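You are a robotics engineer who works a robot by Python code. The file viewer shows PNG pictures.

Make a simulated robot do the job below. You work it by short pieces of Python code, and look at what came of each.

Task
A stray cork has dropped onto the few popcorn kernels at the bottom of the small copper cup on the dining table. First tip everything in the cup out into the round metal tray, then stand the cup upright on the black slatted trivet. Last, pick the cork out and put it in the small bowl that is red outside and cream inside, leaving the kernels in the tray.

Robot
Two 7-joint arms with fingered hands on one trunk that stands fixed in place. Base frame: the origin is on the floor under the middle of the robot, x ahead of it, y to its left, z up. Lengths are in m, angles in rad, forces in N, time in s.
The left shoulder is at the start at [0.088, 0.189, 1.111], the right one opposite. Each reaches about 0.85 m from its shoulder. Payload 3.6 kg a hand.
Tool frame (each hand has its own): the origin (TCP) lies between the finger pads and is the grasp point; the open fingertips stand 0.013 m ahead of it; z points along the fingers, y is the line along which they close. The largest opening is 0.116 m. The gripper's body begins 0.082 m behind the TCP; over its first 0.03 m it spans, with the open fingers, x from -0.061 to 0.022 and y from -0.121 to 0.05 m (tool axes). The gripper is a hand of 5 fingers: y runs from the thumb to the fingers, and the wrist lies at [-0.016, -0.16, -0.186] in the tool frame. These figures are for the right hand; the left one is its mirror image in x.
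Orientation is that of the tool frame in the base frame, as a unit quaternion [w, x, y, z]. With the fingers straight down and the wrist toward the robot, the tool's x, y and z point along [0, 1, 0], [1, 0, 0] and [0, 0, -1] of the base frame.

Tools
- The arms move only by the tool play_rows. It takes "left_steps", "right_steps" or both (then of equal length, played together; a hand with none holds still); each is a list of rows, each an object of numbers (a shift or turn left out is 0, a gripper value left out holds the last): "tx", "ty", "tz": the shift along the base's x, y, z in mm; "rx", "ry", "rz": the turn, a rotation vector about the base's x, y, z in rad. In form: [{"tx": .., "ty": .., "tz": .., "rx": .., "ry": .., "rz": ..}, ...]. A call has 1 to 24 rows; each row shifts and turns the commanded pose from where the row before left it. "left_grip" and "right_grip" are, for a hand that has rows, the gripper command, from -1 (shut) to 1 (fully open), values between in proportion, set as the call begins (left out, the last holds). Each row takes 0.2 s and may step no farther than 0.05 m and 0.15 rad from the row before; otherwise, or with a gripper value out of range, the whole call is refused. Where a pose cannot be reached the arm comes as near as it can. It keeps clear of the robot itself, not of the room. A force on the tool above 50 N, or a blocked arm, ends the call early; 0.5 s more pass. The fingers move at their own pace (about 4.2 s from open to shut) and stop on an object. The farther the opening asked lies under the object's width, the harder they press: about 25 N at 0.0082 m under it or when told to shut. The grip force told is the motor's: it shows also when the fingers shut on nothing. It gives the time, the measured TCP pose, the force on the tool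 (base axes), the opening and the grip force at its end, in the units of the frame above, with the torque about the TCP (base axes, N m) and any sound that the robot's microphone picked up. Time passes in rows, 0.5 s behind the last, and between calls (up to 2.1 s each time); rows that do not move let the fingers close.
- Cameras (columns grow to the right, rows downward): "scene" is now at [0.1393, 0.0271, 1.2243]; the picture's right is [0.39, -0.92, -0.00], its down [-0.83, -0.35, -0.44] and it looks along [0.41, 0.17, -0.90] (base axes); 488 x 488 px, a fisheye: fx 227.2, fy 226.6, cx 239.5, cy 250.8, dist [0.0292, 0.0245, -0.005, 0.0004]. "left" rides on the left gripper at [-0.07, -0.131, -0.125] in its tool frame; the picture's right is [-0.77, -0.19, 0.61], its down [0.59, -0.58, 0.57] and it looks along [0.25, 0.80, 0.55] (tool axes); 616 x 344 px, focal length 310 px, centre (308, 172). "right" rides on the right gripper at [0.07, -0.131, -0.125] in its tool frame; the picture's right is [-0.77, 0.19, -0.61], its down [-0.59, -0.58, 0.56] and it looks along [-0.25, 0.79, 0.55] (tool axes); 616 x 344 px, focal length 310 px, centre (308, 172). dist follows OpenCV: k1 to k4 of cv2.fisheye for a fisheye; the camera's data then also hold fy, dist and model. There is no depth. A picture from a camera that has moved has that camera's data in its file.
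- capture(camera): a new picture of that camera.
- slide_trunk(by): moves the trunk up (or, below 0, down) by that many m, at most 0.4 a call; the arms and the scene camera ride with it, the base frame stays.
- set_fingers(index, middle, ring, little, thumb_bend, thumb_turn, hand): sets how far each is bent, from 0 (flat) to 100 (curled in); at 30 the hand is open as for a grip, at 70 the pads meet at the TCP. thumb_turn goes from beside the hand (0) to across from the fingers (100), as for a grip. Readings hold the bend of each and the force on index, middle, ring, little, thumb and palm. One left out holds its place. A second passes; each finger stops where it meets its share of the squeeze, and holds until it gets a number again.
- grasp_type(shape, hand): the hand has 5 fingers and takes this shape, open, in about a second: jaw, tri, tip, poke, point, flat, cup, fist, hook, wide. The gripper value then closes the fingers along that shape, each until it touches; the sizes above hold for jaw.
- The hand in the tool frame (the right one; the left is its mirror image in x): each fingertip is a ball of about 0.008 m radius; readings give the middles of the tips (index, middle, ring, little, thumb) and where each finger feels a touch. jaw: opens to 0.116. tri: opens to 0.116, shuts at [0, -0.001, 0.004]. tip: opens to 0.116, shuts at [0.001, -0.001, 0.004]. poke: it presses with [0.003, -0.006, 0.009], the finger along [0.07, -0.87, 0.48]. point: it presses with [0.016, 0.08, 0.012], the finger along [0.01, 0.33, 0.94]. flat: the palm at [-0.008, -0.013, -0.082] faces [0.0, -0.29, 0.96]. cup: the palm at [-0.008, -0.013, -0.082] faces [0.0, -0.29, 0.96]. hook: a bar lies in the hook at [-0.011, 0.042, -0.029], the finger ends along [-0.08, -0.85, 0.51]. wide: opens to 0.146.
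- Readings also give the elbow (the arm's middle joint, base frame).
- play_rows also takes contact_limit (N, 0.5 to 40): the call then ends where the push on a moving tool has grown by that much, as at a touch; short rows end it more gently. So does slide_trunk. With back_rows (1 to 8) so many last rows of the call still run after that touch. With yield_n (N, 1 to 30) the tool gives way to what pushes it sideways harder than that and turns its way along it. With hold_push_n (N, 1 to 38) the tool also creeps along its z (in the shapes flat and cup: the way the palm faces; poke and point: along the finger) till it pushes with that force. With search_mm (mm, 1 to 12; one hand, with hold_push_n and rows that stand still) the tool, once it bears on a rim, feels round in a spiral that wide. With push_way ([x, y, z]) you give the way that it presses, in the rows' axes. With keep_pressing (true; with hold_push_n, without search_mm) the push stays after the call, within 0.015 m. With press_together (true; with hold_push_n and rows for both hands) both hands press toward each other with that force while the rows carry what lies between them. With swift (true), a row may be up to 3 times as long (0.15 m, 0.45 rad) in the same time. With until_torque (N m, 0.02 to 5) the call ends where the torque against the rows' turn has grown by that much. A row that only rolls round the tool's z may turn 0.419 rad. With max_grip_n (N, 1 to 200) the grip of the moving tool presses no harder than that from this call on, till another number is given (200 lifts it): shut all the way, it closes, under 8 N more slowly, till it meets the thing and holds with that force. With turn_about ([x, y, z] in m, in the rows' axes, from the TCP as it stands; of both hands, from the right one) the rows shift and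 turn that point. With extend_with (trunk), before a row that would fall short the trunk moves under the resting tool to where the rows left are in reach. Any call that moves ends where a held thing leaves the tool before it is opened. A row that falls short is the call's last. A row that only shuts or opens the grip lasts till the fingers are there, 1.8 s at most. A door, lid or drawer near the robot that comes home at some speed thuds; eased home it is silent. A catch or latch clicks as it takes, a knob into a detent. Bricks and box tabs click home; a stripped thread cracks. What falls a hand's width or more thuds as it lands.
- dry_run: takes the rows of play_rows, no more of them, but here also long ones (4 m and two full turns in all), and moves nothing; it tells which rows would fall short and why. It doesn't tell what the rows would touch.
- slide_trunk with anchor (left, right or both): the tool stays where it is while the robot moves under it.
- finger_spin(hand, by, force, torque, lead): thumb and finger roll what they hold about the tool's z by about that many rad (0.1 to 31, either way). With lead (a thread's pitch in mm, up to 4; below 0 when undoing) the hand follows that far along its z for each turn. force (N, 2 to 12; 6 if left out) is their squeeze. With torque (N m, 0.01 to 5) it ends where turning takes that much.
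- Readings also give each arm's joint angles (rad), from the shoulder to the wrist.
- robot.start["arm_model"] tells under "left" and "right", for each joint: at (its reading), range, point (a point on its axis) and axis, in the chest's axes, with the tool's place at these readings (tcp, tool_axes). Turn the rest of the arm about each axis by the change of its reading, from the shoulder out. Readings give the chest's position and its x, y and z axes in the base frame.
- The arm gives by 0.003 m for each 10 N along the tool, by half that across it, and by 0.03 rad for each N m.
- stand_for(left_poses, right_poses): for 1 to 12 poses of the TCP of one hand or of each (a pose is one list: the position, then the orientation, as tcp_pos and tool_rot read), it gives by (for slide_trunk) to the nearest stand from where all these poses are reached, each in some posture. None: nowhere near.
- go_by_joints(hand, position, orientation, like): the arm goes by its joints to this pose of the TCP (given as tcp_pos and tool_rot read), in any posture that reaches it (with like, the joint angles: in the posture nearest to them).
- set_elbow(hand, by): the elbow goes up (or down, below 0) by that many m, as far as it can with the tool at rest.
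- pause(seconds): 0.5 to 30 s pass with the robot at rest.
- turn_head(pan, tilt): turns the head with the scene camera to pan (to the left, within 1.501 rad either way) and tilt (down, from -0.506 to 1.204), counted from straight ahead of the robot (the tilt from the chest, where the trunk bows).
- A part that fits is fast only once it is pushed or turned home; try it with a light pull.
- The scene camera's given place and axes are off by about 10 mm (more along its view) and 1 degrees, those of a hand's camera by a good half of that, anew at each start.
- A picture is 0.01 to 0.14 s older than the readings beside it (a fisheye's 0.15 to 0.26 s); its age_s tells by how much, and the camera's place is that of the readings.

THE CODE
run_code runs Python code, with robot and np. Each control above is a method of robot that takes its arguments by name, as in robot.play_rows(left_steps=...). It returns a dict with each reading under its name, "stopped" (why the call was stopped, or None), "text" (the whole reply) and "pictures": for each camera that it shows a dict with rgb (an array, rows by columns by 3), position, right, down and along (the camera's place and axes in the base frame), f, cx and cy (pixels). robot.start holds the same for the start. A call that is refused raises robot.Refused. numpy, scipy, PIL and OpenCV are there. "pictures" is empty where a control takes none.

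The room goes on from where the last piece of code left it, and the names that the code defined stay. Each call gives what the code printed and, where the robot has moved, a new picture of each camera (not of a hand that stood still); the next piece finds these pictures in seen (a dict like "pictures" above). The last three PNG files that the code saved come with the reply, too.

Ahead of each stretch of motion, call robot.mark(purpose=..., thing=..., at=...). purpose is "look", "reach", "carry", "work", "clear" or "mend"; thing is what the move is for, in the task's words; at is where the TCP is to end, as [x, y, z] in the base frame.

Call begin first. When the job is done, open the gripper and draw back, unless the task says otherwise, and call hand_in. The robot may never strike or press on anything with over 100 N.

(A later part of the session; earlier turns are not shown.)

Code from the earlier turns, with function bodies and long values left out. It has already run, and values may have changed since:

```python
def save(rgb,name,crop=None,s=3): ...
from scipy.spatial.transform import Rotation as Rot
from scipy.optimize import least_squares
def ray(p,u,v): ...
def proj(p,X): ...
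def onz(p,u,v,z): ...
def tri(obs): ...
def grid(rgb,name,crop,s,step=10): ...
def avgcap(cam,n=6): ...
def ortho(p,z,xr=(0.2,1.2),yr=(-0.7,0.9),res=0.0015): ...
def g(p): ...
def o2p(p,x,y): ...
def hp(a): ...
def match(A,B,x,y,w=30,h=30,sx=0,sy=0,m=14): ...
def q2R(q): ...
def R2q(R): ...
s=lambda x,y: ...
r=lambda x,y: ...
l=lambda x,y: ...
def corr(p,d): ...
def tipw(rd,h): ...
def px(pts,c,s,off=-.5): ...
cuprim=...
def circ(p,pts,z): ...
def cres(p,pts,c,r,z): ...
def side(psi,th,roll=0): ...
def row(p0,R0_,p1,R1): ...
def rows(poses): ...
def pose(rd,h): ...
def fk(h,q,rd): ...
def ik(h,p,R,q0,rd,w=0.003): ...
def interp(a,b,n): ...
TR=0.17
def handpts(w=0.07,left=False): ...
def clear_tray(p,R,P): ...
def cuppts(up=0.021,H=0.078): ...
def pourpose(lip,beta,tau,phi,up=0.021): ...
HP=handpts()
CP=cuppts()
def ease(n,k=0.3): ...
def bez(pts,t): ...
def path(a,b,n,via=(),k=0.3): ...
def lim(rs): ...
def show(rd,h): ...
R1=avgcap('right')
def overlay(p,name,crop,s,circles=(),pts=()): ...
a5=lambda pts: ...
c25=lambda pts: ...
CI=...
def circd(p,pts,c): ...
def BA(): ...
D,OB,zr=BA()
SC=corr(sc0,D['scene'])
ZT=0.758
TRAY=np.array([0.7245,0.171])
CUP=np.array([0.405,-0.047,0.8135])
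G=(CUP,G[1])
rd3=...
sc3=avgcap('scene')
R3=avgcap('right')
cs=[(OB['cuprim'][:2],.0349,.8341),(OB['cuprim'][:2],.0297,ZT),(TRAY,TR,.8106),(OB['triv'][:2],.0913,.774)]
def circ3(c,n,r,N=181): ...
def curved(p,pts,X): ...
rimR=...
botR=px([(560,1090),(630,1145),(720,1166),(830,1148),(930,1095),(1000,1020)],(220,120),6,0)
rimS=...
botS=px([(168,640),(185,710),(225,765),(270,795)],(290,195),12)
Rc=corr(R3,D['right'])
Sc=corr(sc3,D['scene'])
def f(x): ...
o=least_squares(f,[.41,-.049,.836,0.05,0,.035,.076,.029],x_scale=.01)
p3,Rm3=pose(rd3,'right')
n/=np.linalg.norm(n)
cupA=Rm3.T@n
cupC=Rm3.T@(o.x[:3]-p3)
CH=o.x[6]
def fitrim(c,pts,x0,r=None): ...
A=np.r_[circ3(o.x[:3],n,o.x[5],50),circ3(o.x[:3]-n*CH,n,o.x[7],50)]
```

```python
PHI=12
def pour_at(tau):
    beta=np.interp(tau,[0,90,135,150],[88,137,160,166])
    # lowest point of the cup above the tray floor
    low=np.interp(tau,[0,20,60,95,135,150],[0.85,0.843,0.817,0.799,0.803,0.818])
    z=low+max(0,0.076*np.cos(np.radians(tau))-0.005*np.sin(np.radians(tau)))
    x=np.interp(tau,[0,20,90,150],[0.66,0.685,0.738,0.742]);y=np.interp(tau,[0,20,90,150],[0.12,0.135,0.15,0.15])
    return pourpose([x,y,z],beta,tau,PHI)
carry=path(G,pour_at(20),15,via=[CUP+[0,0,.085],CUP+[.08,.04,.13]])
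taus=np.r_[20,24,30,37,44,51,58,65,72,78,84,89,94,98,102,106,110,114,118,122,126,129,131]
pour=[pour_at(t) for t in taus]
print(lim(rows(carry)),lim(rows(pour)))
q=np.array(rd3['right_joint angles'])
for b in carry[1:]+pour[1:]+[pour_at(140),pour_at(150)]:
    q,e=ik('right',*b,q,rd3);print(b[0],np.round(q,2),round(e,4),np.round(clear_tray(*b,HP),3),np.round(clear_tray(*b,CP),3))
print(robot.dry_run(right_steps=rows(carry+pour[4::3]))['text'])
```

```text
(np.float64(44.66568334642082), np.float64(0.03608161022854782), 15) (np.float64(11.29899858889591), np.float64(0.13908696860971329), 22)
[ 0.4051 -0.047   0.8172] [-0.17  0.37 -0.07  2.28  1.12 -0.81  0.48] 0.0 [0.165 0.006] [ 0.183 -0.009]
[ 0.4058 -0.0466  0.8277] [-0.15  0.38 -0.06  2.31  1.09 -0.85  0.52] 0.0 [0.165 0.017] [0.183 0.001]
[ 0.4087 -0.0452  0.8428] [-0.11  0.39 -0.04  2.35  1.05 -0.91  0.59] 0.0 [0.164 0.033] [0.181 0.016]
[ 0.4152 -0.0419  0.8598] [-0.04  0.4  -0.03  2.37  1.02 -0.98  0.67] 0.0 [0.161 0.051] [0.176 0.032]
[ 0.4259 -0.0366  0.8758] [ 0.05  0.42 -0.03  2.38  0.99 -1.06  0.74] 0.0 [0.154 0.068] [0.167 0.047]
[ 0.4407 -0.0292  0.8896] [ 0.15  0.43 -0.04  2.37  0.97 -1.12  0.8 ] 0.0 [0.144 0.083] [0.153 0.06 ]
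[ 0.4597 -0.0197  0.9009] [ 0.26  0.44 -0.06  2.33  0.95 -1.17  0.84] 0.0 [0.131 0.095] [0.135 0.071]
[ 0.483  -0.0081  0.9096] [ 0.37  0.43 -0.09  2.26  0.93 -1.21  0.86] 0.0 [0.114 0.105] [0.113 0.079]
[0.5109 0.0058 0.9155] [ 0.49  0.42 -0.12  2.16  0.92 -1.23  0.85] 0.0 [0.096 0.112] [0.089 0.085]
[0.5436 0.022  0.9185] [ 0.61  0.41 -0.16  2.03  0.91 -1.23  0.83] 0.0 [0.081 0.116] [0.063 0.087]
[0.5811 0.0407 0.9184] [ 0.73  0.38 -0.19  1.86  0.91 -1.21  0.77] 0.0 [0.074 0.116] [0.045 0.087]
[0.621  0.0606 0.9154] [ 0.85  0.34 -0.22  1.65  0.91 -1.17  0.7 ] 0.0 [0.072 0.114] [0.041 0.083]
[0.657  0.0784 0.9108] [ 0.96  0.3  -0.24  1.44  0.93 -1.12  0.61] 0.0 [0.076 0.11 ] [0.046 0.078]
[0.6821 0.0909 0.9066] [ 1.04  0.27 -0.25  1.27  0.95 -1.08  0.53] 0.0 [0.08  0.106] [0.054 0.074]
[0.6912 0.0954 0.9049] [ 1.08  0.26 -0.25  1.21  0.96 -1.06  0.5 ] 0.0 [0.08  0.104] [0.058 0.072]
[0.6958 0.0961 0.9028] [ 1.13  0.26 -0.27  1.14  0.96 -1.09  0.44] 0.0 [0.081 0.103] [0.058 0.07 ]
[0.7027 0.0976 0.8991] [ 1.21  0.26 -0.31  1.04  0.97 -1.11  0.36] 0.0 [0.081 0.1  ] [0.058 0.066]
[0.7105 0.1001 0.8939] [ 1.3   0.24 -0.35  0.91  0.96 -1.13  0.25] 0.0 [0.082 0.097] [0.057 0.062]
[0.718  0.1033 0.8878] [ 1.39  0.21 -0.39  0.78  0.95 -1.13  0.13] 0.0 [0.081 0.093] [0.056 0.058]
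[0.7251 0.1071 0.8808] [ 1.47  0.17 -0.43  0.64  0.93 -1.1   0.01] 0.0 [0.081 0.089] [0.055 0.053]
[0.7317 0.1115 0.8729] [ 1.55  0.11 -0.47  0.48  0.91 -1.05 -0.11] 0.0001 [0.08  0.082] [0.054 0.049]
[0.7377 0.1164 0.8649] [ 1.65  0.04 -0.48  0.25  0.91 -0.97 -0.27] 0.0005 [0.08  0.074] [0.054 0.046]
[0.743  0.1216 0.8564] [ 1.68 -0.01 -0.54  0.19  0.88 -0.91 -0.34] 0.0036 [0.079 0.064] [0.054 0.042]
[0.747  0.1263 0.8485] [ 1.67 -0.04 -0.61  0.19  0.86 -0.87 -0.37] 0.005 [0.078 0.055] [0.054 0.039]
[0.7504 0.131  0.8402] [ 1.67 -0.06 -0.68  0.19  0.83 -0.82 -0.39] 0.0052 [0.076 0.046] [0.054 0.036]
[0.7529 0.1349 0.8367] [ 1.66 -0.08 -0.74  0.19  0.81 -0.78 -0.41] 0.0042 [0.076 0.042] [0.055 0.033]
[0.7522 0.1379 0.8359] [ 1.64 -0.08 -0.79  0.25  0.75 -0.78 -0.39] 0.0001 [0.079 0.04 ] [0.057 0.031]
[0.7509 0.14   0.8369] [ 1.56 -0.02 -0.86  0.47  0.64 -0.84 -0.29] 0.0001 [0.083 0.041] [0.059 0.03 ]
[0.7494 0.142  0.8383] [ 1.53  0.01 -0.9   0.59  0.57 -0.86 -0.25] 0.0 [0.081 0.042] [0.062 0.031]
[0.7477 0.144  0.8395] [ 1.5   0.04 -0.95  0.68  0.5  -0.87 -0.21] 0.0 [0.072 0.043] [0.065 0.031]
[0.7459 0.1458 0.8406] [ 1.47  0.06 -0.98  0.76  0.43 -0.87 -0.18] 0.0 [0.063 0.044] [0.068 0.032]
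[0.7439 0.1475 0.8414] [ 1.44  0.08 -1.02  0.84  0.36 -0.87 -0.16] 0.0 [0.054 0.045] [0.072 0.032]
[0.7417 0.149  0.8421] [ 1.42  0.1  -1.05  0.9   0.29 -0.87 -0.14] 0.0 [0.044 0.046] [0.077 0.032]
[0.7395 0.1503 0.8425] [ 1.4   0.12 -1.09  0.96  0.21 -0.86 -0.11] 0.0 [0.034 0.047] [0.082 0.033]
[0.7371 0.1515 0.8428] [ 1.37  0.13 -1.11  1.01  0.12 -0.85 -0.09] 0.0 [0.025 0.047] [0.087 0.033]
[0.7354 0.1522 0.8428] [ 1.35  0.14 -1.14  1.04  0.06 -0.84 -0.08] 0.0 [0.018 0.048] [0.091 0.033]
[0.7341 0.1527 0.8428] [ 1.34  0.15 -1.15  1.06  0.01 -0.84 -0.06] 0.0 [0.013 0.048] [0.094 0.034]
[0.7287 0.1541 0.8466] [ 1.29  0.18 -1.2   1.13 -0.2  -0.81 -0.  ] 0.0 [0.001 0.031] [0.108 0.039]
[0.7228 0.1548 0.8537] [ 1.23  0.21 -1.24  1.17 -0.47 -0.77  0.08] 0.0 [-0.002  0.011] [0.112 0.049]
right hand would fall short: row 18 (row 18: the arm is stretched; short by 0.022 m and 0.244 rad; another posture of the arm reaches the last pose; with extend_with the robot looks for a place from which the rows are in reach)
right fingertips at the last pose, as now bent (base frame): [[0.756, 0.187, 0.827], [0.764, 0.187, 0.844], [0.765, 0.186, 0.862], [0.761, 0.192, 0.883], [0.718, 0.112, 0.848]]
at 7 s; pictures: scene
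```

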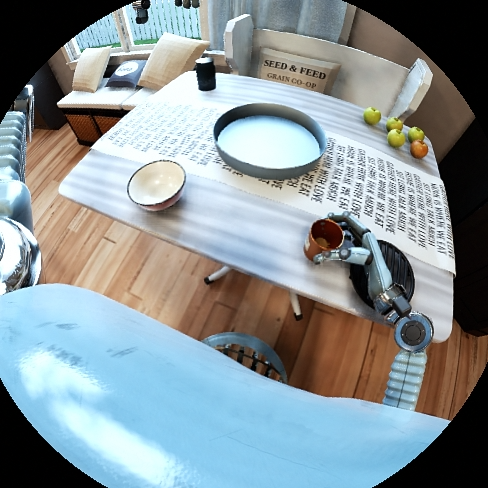

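```python
def mk(phi,b90,b135,x90,y90,x135,y135):
    def pour_at(tau):
        beta=np.interp(tau,[0,20,90,135,150],[97-phi,97-phi+3,b90,b135,b135+8])
        low=np.interp(tau,[0,20,60,95,120,135,150],[0.85,0.843,0.819,0.799,0.801,0.809,0.825])
        z=low+max(0,0.076*np.cos(np.radians(tau))-0.005*np.sin(np.radians(tau)))
        x=np.interp(tau,[0,20,90,135,150],[0.66,0.68,x90,x135,x135+.01]);y=np.interp(tau,[0,20,90,135],[0.11,0.125,y90,y135])
        return pourpose([x,y,z],beta,tau,phi)
    return pour_at
for prm in [(18,118,152,.715,.135,.735,.14),(22,116,150,.715,.135,.735,.14),(22,120,158,.71,.13,.735,.14),(26,116,155,.71,.13,.735,.14)]:
    pa=mk(*prm);print('---',prm);q=np.array([1.08,0.26,-0.25,1.21,0.96,-1.06,0.5])
    seq=[pa(t) for t in (20,40,60,75,90,105,120,130,140)]
    for b in seq:
        q,e=ik('right',*b,q,rd3);print(b[0],np.round(q,2),round(e,4),np.round(clear_tray(*b,HP),3),np.round(clear_tray(*b,CP),3))
    carry=path(G,pa(20),15,via=[CUP+[0,0,.085],CUP+[.08,.04,.13]])
    print(robot.dry_run(right_steps=rows(carry+seq[1:]))['text'].split('\n')[0])
```

```text
--- (18, 118, 152, 0.715, 0.135, 0.735, 0.14)
[0.6744 0.0853 0.9049] [ 0.96  0.23 -0.25  1.47  0.68 -1.14  0.83] 0.0 [0.069 0.102] [0.049 0.072]
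[0.6916 0.0876 0.8924] [ 1.21  0.24 -0.36  1.17  0.71 -1.28  0.6 ] 0.0 [0.071 0.094] [0.044 0.061]
[0.7078 0.0959 0.8725] [ 1.44  0.15 -0.5   0.81  0.66 -1.28  0.34] 0.0001 [0.071 0.078] [0.04 0.05]
[0.7177 0.1053 0.8536] [ 1.59  0.02 -0.6   0.49  0.6  -1.18  0.15] 0.0001 [0.072 0.057] [0.04  0.042]
[0.7249 0.1165 0.8369] [ 1.69 -0.14 -0.72  0.2   0.53 -1.02  0.02] 0.005 [0.074 0.038] [0.045 0.033]
[0.7288 0.128  0.839 ] [ 1.68 -0.21 -0.85  0.2   0.41 -0.96 -0.07] 0.0003 [0.083 0.039] [0.059 0.031]
[0.7289 0.1379 0.8418] [ 1.5  -0.07 -1.05  0.69  0.2  -1.07 -0.02] 0.0001 [0.049 0.042] [0.076 0.032]
[0.7273 0.1428 0.8466] [ 1.44  0.01 -1.16  0.88  0.06 -1.07 -0.01] 0.0 [0.028 0.049] [0.091 0.037]
[0.7263 0.1457 0.8529] [ 1.39  0.07 -1.27  1.   -0.11 -1.04  0.04] 0.0 [0.01  0.044] [0.106 0.045]
right hand would fall short: row 19, 20 (row 19: the arm is stretched; short by 0.008 m and 0.105 rad; another posture of the arm reaches the last pose; with extend_with the robot looks for a place from which the rows are in reach)
--- (22, 116, 150, 0.715, 0.135, 0.735, 0.14)
[0.6717 0.0858 0.9049] [ 0.96  0.23 -0.25  1.47  0.68 -1.16  0.85] 0.0 [0.068 0.101] [0.049 0.073]
[0.6892 0.0876 0.8924] [ 1.24  0.23 -0.35  1.13  0.73 -1.31  0.6 ] 0.0 [0.069 0.092] [0.044 0.061]
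[0.706  0.0955 0.8725] [ 1.5   0.12 -0.48  0.69  0.69 -1.29  0.31] 0.0001 [0.069 0.076] [0.039 0.05 ]
[0.7165 0.1049 0.8536] [ 1.72 -0.06 -0.57  0.2   0.66 -1.12  0.07] 0.0058 [0.069 0.054] [0.039 0.042]
[0.7242 0.1161 0.8369] [ 1.71 -0.14 -0.78  0.19  0.6  -1.07  0.03] 0.0179 [0.071 0.035] [0.045 0.033]
[0.7285 0.1277 0.839 ] [ 1.71 -0.21 -0.97  0.19  0.54 -1.01 -0.05] 0.0146 [0.085 0.036] [0.058 0.031]
[0.7288 0.1379 0.8418] [ 1.65 -0.24 -1.14  0.27  0.38 -0.97 -0.06] 0.0001 [0.054 0.04 ] [0.076 0.032]
[0.7274 0.143  0.8466] [ 1.54 -0.08 -1.28  0.68  0.21 -1.08  0.03] 0.0001 [0.032 0.046] [0.091 0.038]
[0.7265 0.1461 0.8529] [ 1.5  -0.01 -1.39  0.86  0.04 -1.09  0.1 ] 0.0 [0.012 0.048] [0.107 0.046]
right hand would fall short: row 18, 19, 20, 21 (row 18: the arm is stretched; short by 0.005 m and 0.052 rad; another posture of the arm reaches the last pose; with extend_with the robot looks for a place from which the rows are in reach)
--- (22, 120, 158, 0.71, 0.13, 0.735, 0.14)
[0.6717 0.0858 0.9049] [ 0.96  0.23 -0.25  1.47  0.68 -1.16  0.85] 0.0 [0.068 0.101] [0.049 0.073]
[0.6886 0.0861 0.8924] [ 1.24  0.24 -0.35  1.13  0.75 -1.31  0.58] 0.0 [0.069 0.092] [0.043 0.061]
[0.7046 0.093  0.8725] [ 1.49  0.13 -0.47  0.69  0.71 -1.3   0.26] 0.0001 [0.069 0.076] [0.037 0.05 ]
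[0.7141 0.1015 0.8536] [ 1.71 -0.05 -0.55  0.21  0.67 -1.12 -0.  ] 0.0023 [0.07  0.054] [0.036 0.042]
[0.7205 0.1118 0.8369] [ 1.71 -0.13 -0.73  0.19  0.59 -1.06 -0.06] 0.0099 [0.069 0.035] [0.041 0.033]
[0.7259 0.1251 0.839 ] [ 1.69 -0.2  -0.87  0.19  0.49 -0.98 -0.17] 0.0034 [0.081 0.036] [0.057 0.031]
[0.7272 0.1363 0.8418] [ 1.51 -0.05 -1.07  0.69  0.27 -1.08 -0.11] 0.0001 [0.054 0.04 ] [0.077 0.032]
[0.7265 0.1417 0.8466] [ 1.44  0.04 -1.18  0.91  0.12 -1.06 -0.09] 0.0 [0.033 0.046] [0.092 0.038]
[0.7258 0.1444 0.8529] [ 1.39  0.11 -1.27  1.05 -0.07 -1.02 -0.03] 0.0 [0.015 0.048] [0.104 0.046]
right hand would fall short: row 19, 20 (row 19: the arm is stretched; short by 0.021 m and 0.314 rad; another posture of the arm reaches the last pose; with extend_with the robot looks for a place from which the rows are in reach)
--- (26, 116, 155, 0.71, 0.13, 0.735, 0.14)
[0.669  0.0865 0.9049] [ 0.97  0.23 -0.25  1.47  0.69 -1.18  0.87] 0.0 [0.067 0.1  ] [0.049 0.072]
[0.6858 0.0862 0.8924] [ 1.25  0.23 -0.34  1.1   0.76 -1.34  0.6 ] 0.0001 [0.066 0.09 ] [0.043 0.061]
[0.7021 0.0925 0.8725] [ 1.56  0.1  -0.45  0.55  0.72 -1.3   0.25] 0.0002 [0.065 0.073] [0.036 0.05 ]
[0.7122 0.1009 0.8536] [ 1.73 -0.05 -0.59  0.19  0.7  -1.17  0.05] 0.0133 [0.065 0.052] [0.035 0.042]
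[0.7192 0.1111 0.8369] [ 1.72 -0.13 -0.82  0.19  0.67 -1.12 -0.  ] 0.0243 [0.069 0.033] [0.04  0.033]
[0.7254 0.1246 0.839 ] [ 1.72 -0.2  -1.03  0.19  0.64 -1.05 -0.11] 0.0203 [0.083 0.034] [0.057 0.031]
[0.7272 0.1362 0.8418] [ 1.68 -0.27 -1.19  0.19  0.5  -0.95 -0.15] 0.002 [0.059 0.038] [0.076 0.032]
[0.7266 0.142  0.8466] [ 1.57 -0.06 -1.33  0.69  0.3  -1.07 -0.02] 0.0001 [0.036 0.045] [0.092 0.037]
[0.726  0.1451 0.8529] [ 1.53  0.02 -1.45  0.89  0.11 -1.08  0.07] 0.0 [0.016 0.052] [0.105 0.045]
right hand would fall short: row 18, 19, 20, 21 (row 18: the arm is stretched; short by 0.013 m and 0.175 rad; another posture of the arm reaches the last pose; with extend_with the robot looks for a place from which the rows are in reach)
at 7 s; pictures: scene
```

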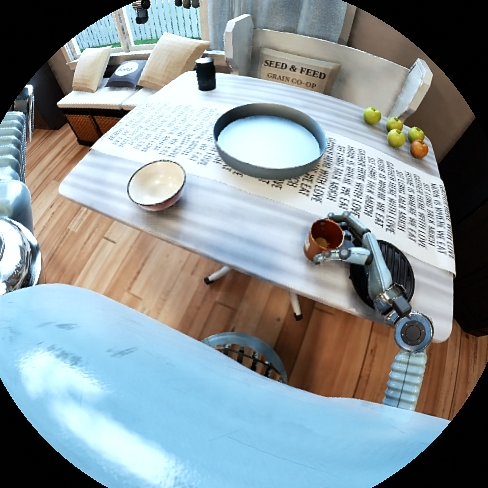

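```python
from scipy.interpolate import PchipInterpolator as PC
def mk(ph,be,xs,ys):
    T=[20,90,135,150]
    def pour_at(tau):
        low=PC([20,60,95,120,135,150],[0.843,0.819,0.799,0.801,0.809,0.825])(tau)
        z=low+max(0,0.076*np.cos(np.radians(tau))-0.005*np.sin(np.radians(tau)))
        return pourpose([PC(T,xs)(tau),PC(T,ys)(tau),z],float(PC(T,be)(tau)),tau,float(PC(T,ph)(tau)))
    return pour_at
prms=[([-10,-5,14,22],[112,138,162,170],[.675,.715,.735,.745],[.125,.135,.14,.14]),([-15,-8,16,26],[118,146,172,182],[.675,.715,.74,.755],[.125,.135,.14,.14])]
for prm in prms:
    pa=mk(*prm);print('---',prm);q=np.array([1.08,0.26,-0.25,1.21,0.96,-1.06,0.5])
    seq=[pa(t) for t in (20,40,60,75,90,105,120,130,140,150)]
    for b in seq:
        q,e=ik('right',*b,q,rd3);print(b[0],np.round(q,2),round(e,4),np.round(clear_tray(*b,HP),3),np.round(clear_tray(*b,CP),3))
    carry=path(G,pa(20),15,via=[CUP+[0,0,.085],CUP+[.08,.04,.13]])
    print(robot.dry_run(right_steps=rows(carry+seq[1:]))['text'].split('\n')[0])
```

```text
--- ([-10, -5, 14, 22], [112, 138, 162, 170], [0.675, 0.715, 0.735, 0.745], [0.125, 0.135, 0.14, 0.14])
[0.69   0.0878 0.9049] [ 0.93  0.23 -0.24  1.42  0.74 -0.96  0.63] 0.0 [0.078 0.11 ] [0.053 0.073]
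[0.7065 0.0926 0.8923] [ 1.06  0.26 -0.37  1.31  0.68 -0.98  0.45] 0.0 [0.078 0.104] [0.05  0.061]
[0.7199 0.102  0.8725] [ 1.16  0.26 -0.52  1.2   0.61 -0.95  0.24] 0.0 [0.069 0.083] [0.046 0.05 ]
[0.7268 0.1111 0.8515] [ 1.2   0.24 -0.63  1.14  0.54 -0.89  0.11] 0.0 [0.064 0.063] [0.045 0.04 ]
[0.7306 0.1209 0.8347] [ 1.21  0.22 -0.75  1.11  0.42 -0.82  0.  ] 0.0 [0.059 0.047] [0.05  0.031]
[0.7309 0.1307 0.8386] [ 1.25  0.22 -0.87  1.13  0.31 -0.81 -0.09] 0.0 [0.051 0.052] [0.063 0.03 ]
[0.7284 0.1388 0.8418] [ 1.27  0.2  -0.98  1.15  0.16 -0.83 -0.16] 0.0 [0.034 0.05 ] [0.08  0.032]
[0.7264 0.1422 0.8458] [ 1.26  0.19 -1.05  1.17  0.02 -0.85 -0.18] 0.0 [0.024 0.051] [0.094 0.037]
[0.7252 0.1435 0.8518] [ 1.25  0.19 -1.12  1.18 -0.17 -0.86 -0.16] 0.0 [0.013 0.041] [0.102 0.044]
[0.7255 0.1434 0.8607] [ 1.23  0.18 -1.18  1.17 -0.38 -0.87 -0.11] 0.0 [0.003 0.026] [0.103 0.056]
every row is in reach
--- ([-15, -8, 16, 26], [118, 146, 172, 182], [0.675, 0.715, 0.74, 0.755], [0.125, 0.135, 0.14, 0.14])
[0.6938 0.0896 0.9049] [ 0.94  0.23 -0.24  1.39  0.79 -0.92  0.57] 0.0 [0.08  0.111] [0.055 0.072]
[0.7094 0.0949 0.8923] [ 1.05  0.27 -0.36  1.29  0.75 -0.91  0.35] 0.0 [0.078 0.102] [0.052 0.061]
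[0.7221 0.1047 0.8725] [ 1.14  0.27 -0.5   1.18  0.73 -0.85  0.09] 0.0 [0.069 0.081] [0.049 0.05 ]
[0.7287 0.1138 0.8515] [ 1.17  0.27 -0.61  1.12  0.69 -0.78 -0.09] 0.0 [0.062 0.06 ] [0.048 0.04 ]
[0.7324 0.1233 0.8347] [ 1.19  0.26 -0.73  1.1   0.62 -0.69 -0.24] 0.0 [0.055 0.045] [0.053 0.031]
[0.7328 0.1322 0.8386] [ 1.22  0.26 -0.83  1.13  0.52 -0.67 -0.35] 0.0 [0.048 0.053] [0.065 0.03 ]
[0.731  0.1389 0.8418] [ 1.23  0.25 -0.93  1.16  0.34 -0.69 -0.42] 0.0 [0.036 0.05 ] [0.081 0.032]
[0.7302 0.1411 0.8458] [ 1.22  0.25 -0.98  1.2   0.16 -0.7  -0.43] 0.0 [0.026 0.05 ] [0.093 0.037]
[0.7311 0.1411 0.8518] [ 1.18  0.24 -1.01  1.22 -0.06 -0.68 -0.42] 0.0 [0.015 0.044] [0.099 0.044]
[0.7352 0.1393 0.8607] [ 1.13  0.22 -1.01  1.2  -0.33 -0.63 -0.37] 0.0 [0.003 0.029] [0.098 0.056]
every row is in reach
at 7 s; pictures: scene
```

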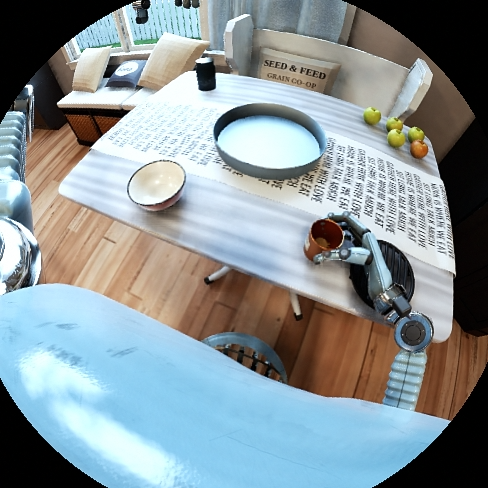

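```python
pa=mk([-10,-5,16,26],[112,138,164,174],[.675,.715,.738,.75],[.125,.135,.14,.14])
carry=path(G,pa(20),16,via=[CUP+[0,0,.085],CUP+[.08,.04,.13]]);print(lim(rows(carry)))
robot.mark(purpose='carry',thing='small copper cup',at=pa(20)[0].tolist())
rd4=robot.play_rows(right_steps=rows(carry));show(rd4,'right');print(pa(20)[0],np.array(R2q(pa(20)[1])))
```

```text
(np.float64(40.94672775740296), np.float64(0.028683364330994044), 16)
stopped None t 10.6
  right_tcp_pos [0.6901, 0.0873, 0.9054]
  right_tool_rot [-0.284, 0.567, 0.727, 0.263]
  right_wrist_force [-0.5, -0.7, 0.1]
  right_wrist_torque [0.0, 0.01, 0.0]
  right_gripper_width 0.0715
  right_finger_force 13.7
  right_shape jaw
  right_bend [46.0, 45.0, 47.0, 49.0, 45.0, 99.0]
  right_finger forces [7.7, 4.4, 1.7, 0.1, 13.5, 0.1]
  right_fingertips [[0.0081, 0.043, 0.0049], [-0.0094, 0.0438, 0.0039], [-0.0271, 0.0405, -0.0004], [-0.0437, 0.0406, -0.0158], [-0.0003, -0.0426, 0.0055]]
  right_touch [[0.0084, 0.0374, 0.0036], [-0.0102, 0.0378, 0.0027], [-0.0256, 0.0363, 0.0004], None, [0.0036, -0.0266, -0.0116]]
  right_joint angles [0.929, 0.23, -0.241, 1.424, 0.744, -0.96, 0.628]
  right_elbow [0.3218, -0.2103, 0.9029]
  right joints allow a turn about the tool's z of [1.396, -0.873]
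  chest position [0.0479, -0.0002, 1.1066]
[0.69   0.0878 0.9049] [-0.2831  0.5679  0.7271  0.262 ]
at 11 s; pictures: scene, right
```

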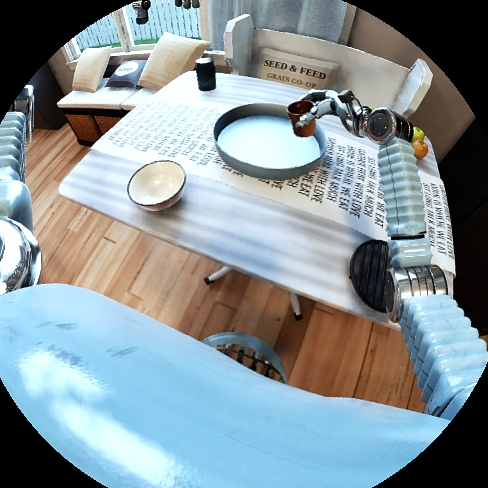

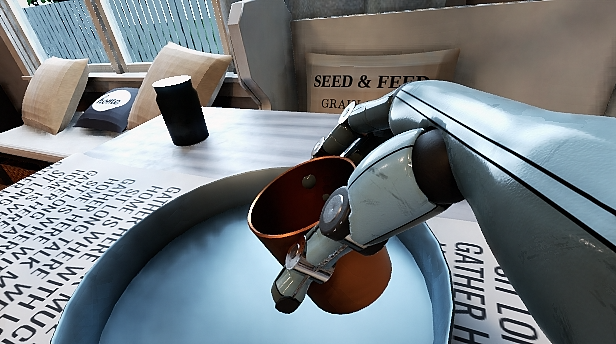

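```python
L4=avgcap('left');R4=avgcap('right');sc4=avgcap('scene')
p4,Rm4=pose(rd4,'right')
overlay(corr(L4,D['left']),'a.png',(360,90,616,344),5,[(TRAY,TR,.8106)],np.r_[tipw(rd4,'right'),[R4['position']]])
overlay(corr(sc4,D['scene']),'b.png',(200,70,440,210),6,[(TRAY,TR,.8106)],np.r_[tipw(rd4,'right'),[R4['position']]])
overlay(corr(R4,D['right']),'c.png',(0,0,616,344),2.5,[(TRAY,TR,.8106),(TRAY,.1577,.769)],tipw(rd4,'right'))
```

```text
at 11 s; pictures: a.png, b.png, c.png
```

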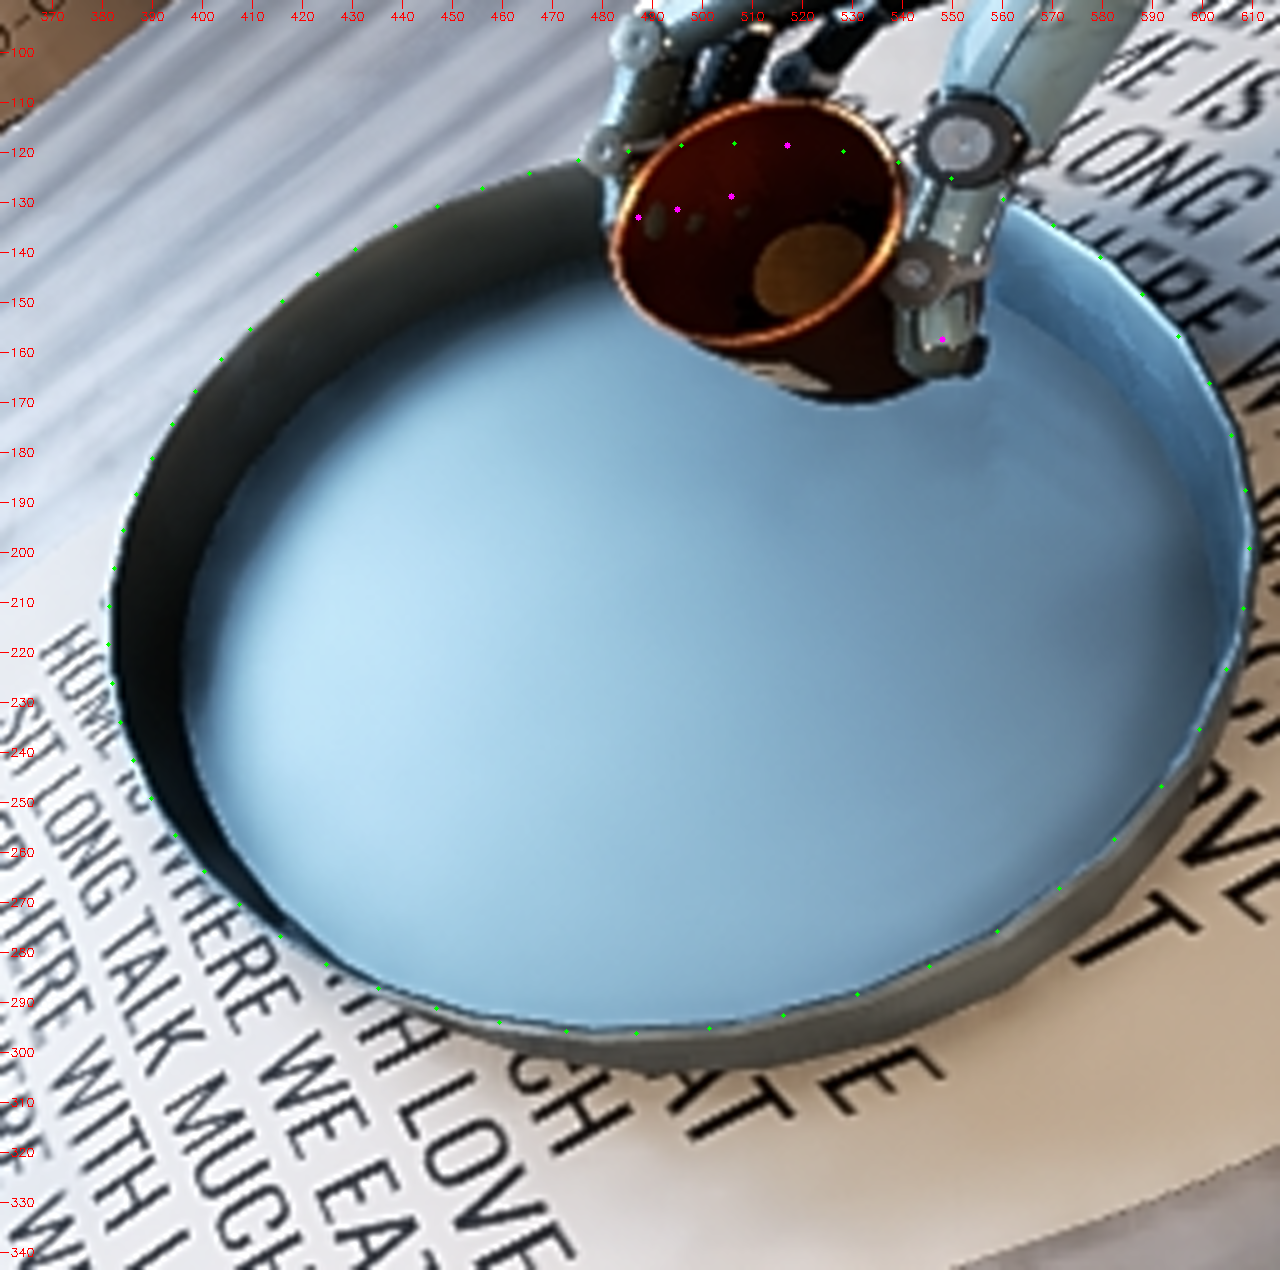

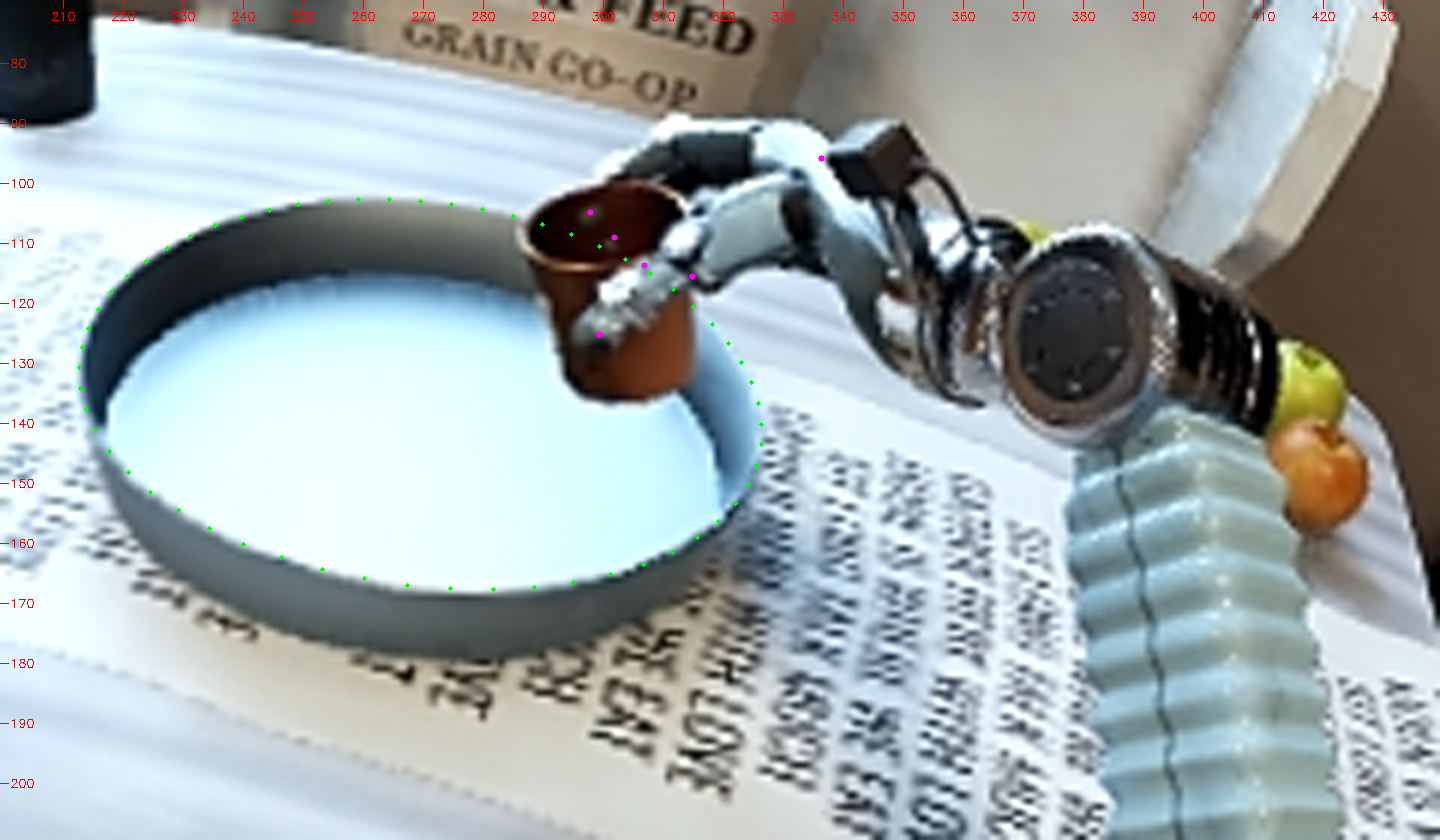

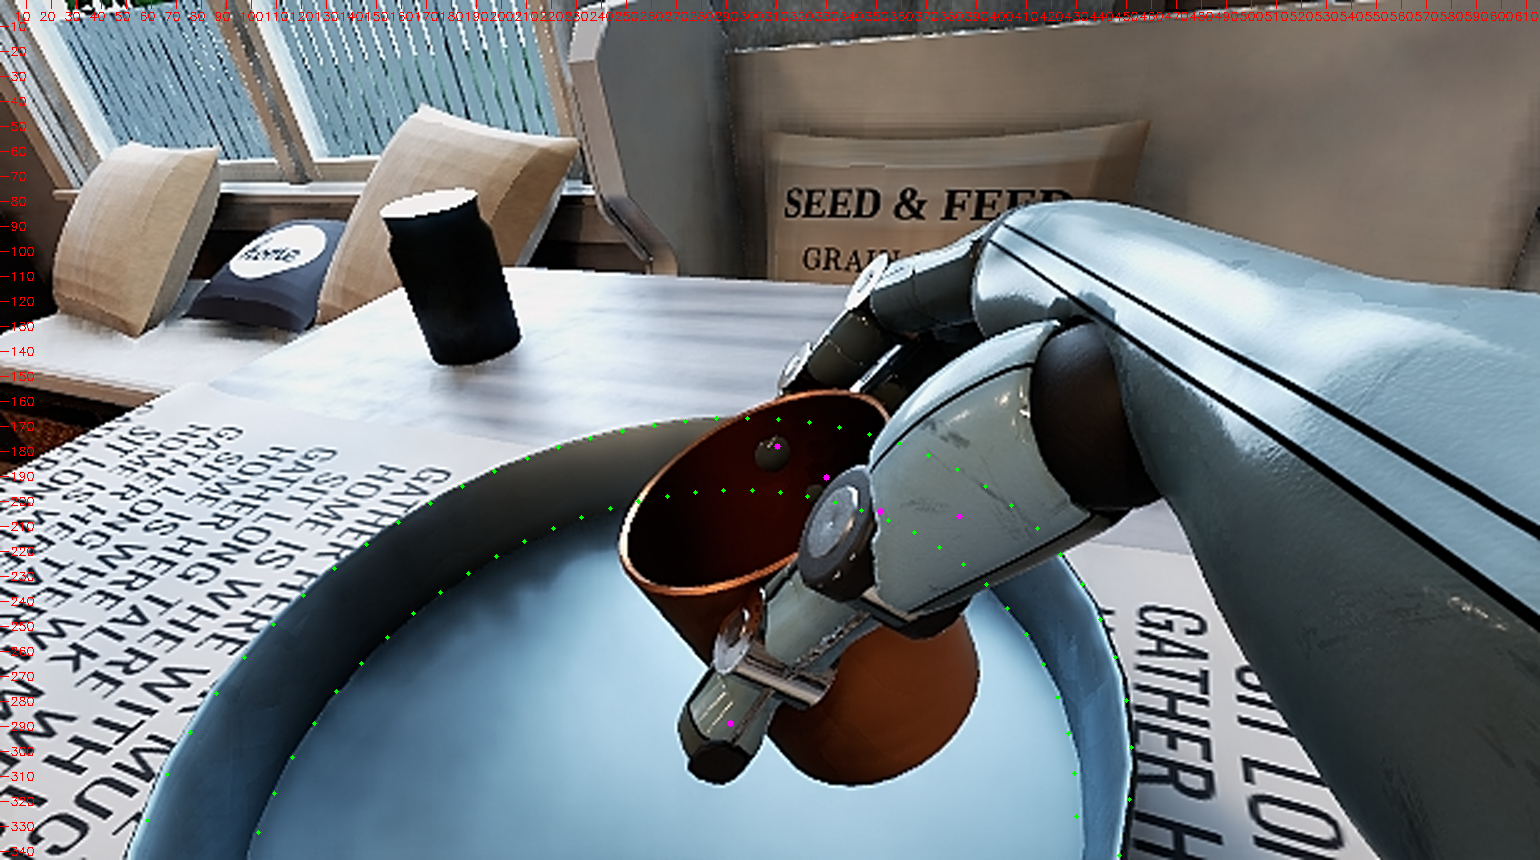

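```python
taus=np.r_[20,24,30,37,44,51,58,65,72,78,84,89,94,98,102,106,110,114,118,122,125,128,130,131]
pour=[pa(t) for t in taus];rs=rows(pour)+[{}];print(lim(rs),clear_tray(*pour[-1],HP))
robot.mark(purpose='work',thing='tip the small copper cup out into the round metal tray',at=pour[-1][0].tolist())
rd5=robot.play_rows(right_steps=rs);print('\n'.join(l for l in rd5['text'].split('\n') if not l.startswith('left')))
L5=avgcap('left');grid(L5['rgb'],'a.png',(360,90,616,344),5)
```

```text
Traceback (most recent call last):
  File "code24", line 3, in <module>
    pour=[pa(t) for t in taus];rs=rows(pour)+[{}];print(lim(rs),clear_tray(*pour[-1],HP))
                                                        ~~~^^^^
  File "code12", line 11, in lim
    def lim(rs): return max(np.linalg.norm([r['tx'],r['ty'],r['tz']]) for r in rs),max(np.linalg.norm([r['rx'],r['ry'],r['rz']]) for r in rs),len(rs)
                        ~~~^^^^^^^^^^^^^^^^^^^^^^^^^^^^^^^^^^^^^^^^^^^^^^^^^^^^^^^
  File "code12", line 11, in <genexpr>
    def lim(rs): return max(np.linalg.norm([r['tx'],r['ty'],r['tz']]) for r in rs),max(np.linalg.norm([r['rx'],r['ry'],r['rz']]) for r in rs),len(rs)
                                            ~^^^^^^
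KeyError: 'tx'
at 11 s; pictures: none, as the robot has not moved
```

```python
print(lim(rs[:-1]),clear_tray(*pour[-1],HP))
robot.mark(purpose='work',thing='tip the small copper cup out into the round metal tray',at=pour[-1][0].tolist())
rd5=robot.play_rows(right_steps=rs);print('\n'.join(l for l in rd5['text'].split('\n') if not l.startswith('left')))
L5=avgcap('left');_=grid(L5['rgb'],'a.png',(360,90,616,344),5)
```

```text
(np.float64(11.499762030205018), np.float64(0.1346150580333747), 23) (np.float64(0.02346408014334211), np.float64(0.05061467274394527))
t: 16.5
right_tcp_pos: [0.7283, 0.1424, 0.8461]
right_tool_rot: [0.513, 0.149, 0.821, -0.203]
right_wrist_force: [-0.4, -0.2, -0.4]
right_wrist_torque: [0.01, 0.0, 0.01]
right_gripper_width: 0.071
right_finger_force: 13.6
right_shape: jaw
right_bend: [46.0, 45.0, 48.0, 49.0, 46.0, 99.0]
right_finger forces: [7.5, 4.6, 2.4, 0.1, 13.6, 0.0]
right_fingertips: [[0.0081, 0.043, 0.0049], [-0.0094, 0.0438, 0.0039], [-0.0278, 0.0408, -0.0004], [-0.0437, 0.0406, -0.0158], [0.0006, -0.0431, 0.0047]]
right_touch: [[0.0086, 0.0379, 0.0034], [-0.0101, 0.0373, 0.0032], [-0.0259, 0.0348, 0.0026], -, [0.0043, -0.0262, -0.0119]]
right_joint angles: [1.271, 0.195, -1.052, 1.166, 0.037, -0.846, -0.223]
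right_elbow: [0.3681, -0.1574, 0.9769]
right joints allow a turn about the tool's z of: [1.047, -0.698]
trunk travel left (down, up): [-0.298, 0.464]
chest position: [0.0479, -0.0, 1.1066]
chest axes: [[0.9868, -0.0001, -0.1622], [0.0, 1.0, -0.0004], [0.1622, 0.0004, 0.9868]]
head pan, tilt: [0.403, 1.114]
at 17 s; pictures: scene, right, a.png
```

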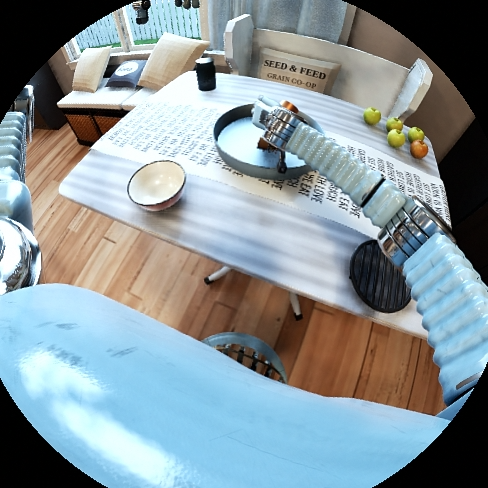

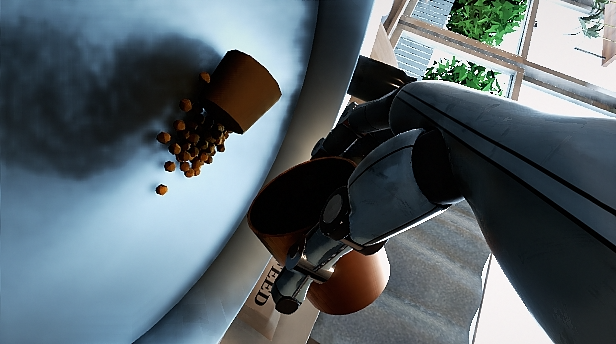

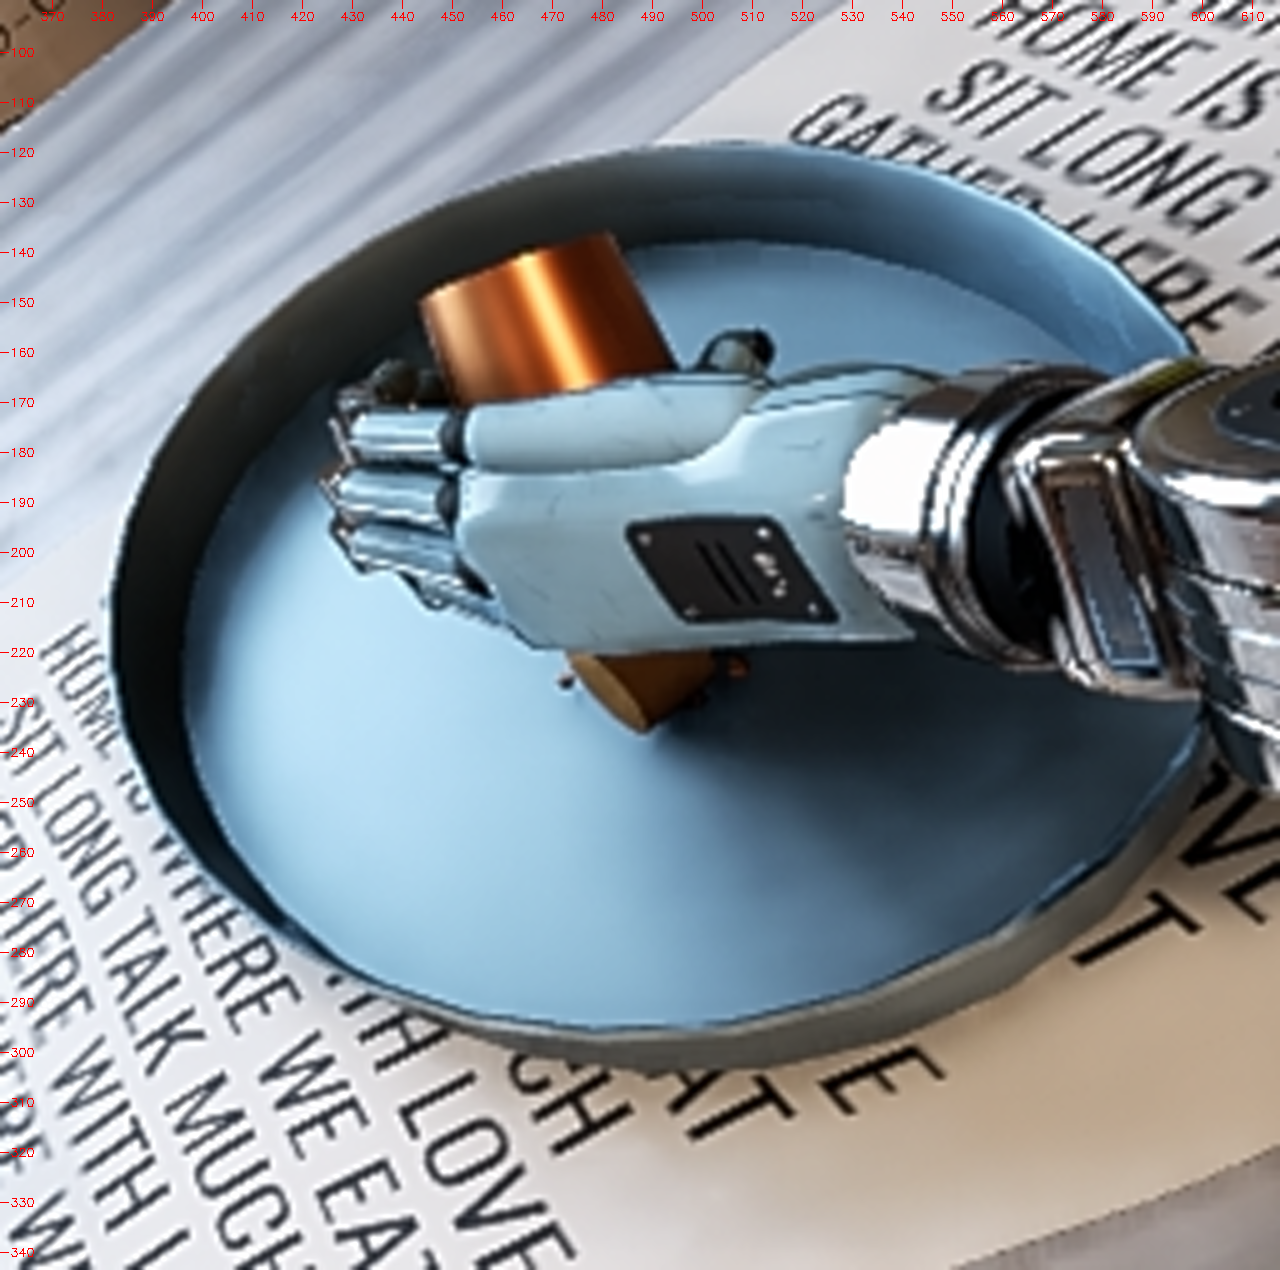

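```python
R5=avgcap('right',10);sc5=avgcap('scene')
def gam(rgb,g=0.5): return (255*(rgb/255.)**g).astype(np.uint8)
_=grid(gam(R5['rgb']),'a.png',(140,35,370,250),6)
_=grid(gam(sc5['rgb'],.7),'b.png',(235,120,305,180),14,5)
MID=pourpose([0.67,0.125,0.905],146,40,-33)
TRV=np.array([0.4112,-0.2202])
print(MID[0],Rot.from_matrix(MID[1]@pour[-1][1].T).as_rotvec(),Rot.from_matrix(G[1]@MID[1].T).as_rotvec(),Rot.from_matrix(G[1]@pour[-1][1].T).as_rotvec())
for t in interp(pour[-1],(np.array([.6,.05,.92]),G[1]),8):
    a=t[1]@side(90,25).T@[0,0,1];print(np.degrees([np.arccos(a[2]),np.arctan2(a[1],a[0])]))
for psi in (80,90,97):
    Rp=side(psi,25)
    print(psi,robot.dry_run(right_steps=rows([pour[-1],MID,(np.r_[TRV,0.88],Rp),(np.r_[TRV,0.825],Rp),(np.r_[TRV,0.86]-0.08*Rp[:,2],Rp),(np.array([.46,-.33,1.0]),Rp)]))['text'].split('\n')[0])
```

```text
[0.7034 0.1025 0.9114] [ 1.4728  0.9434 -0.2688] [ 0.4686  0.5204 -0.2678] [ 2.0176  1.2802 -0.6867]
[116.6681 150.1654]
[101.0273 142.8088]
[ 84.7269 137.5892]
[ 68.0631 133.5864]
[ 51.1867 130.3079]
[ 34.1836 127.4658]
[ 17.1083 124.8738]
[  0.     -53.1318]
80 every row is in reach
90 every row is in reach
97 every row is in reach
at 17 s; pictures: scene, a.png, b.png
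```

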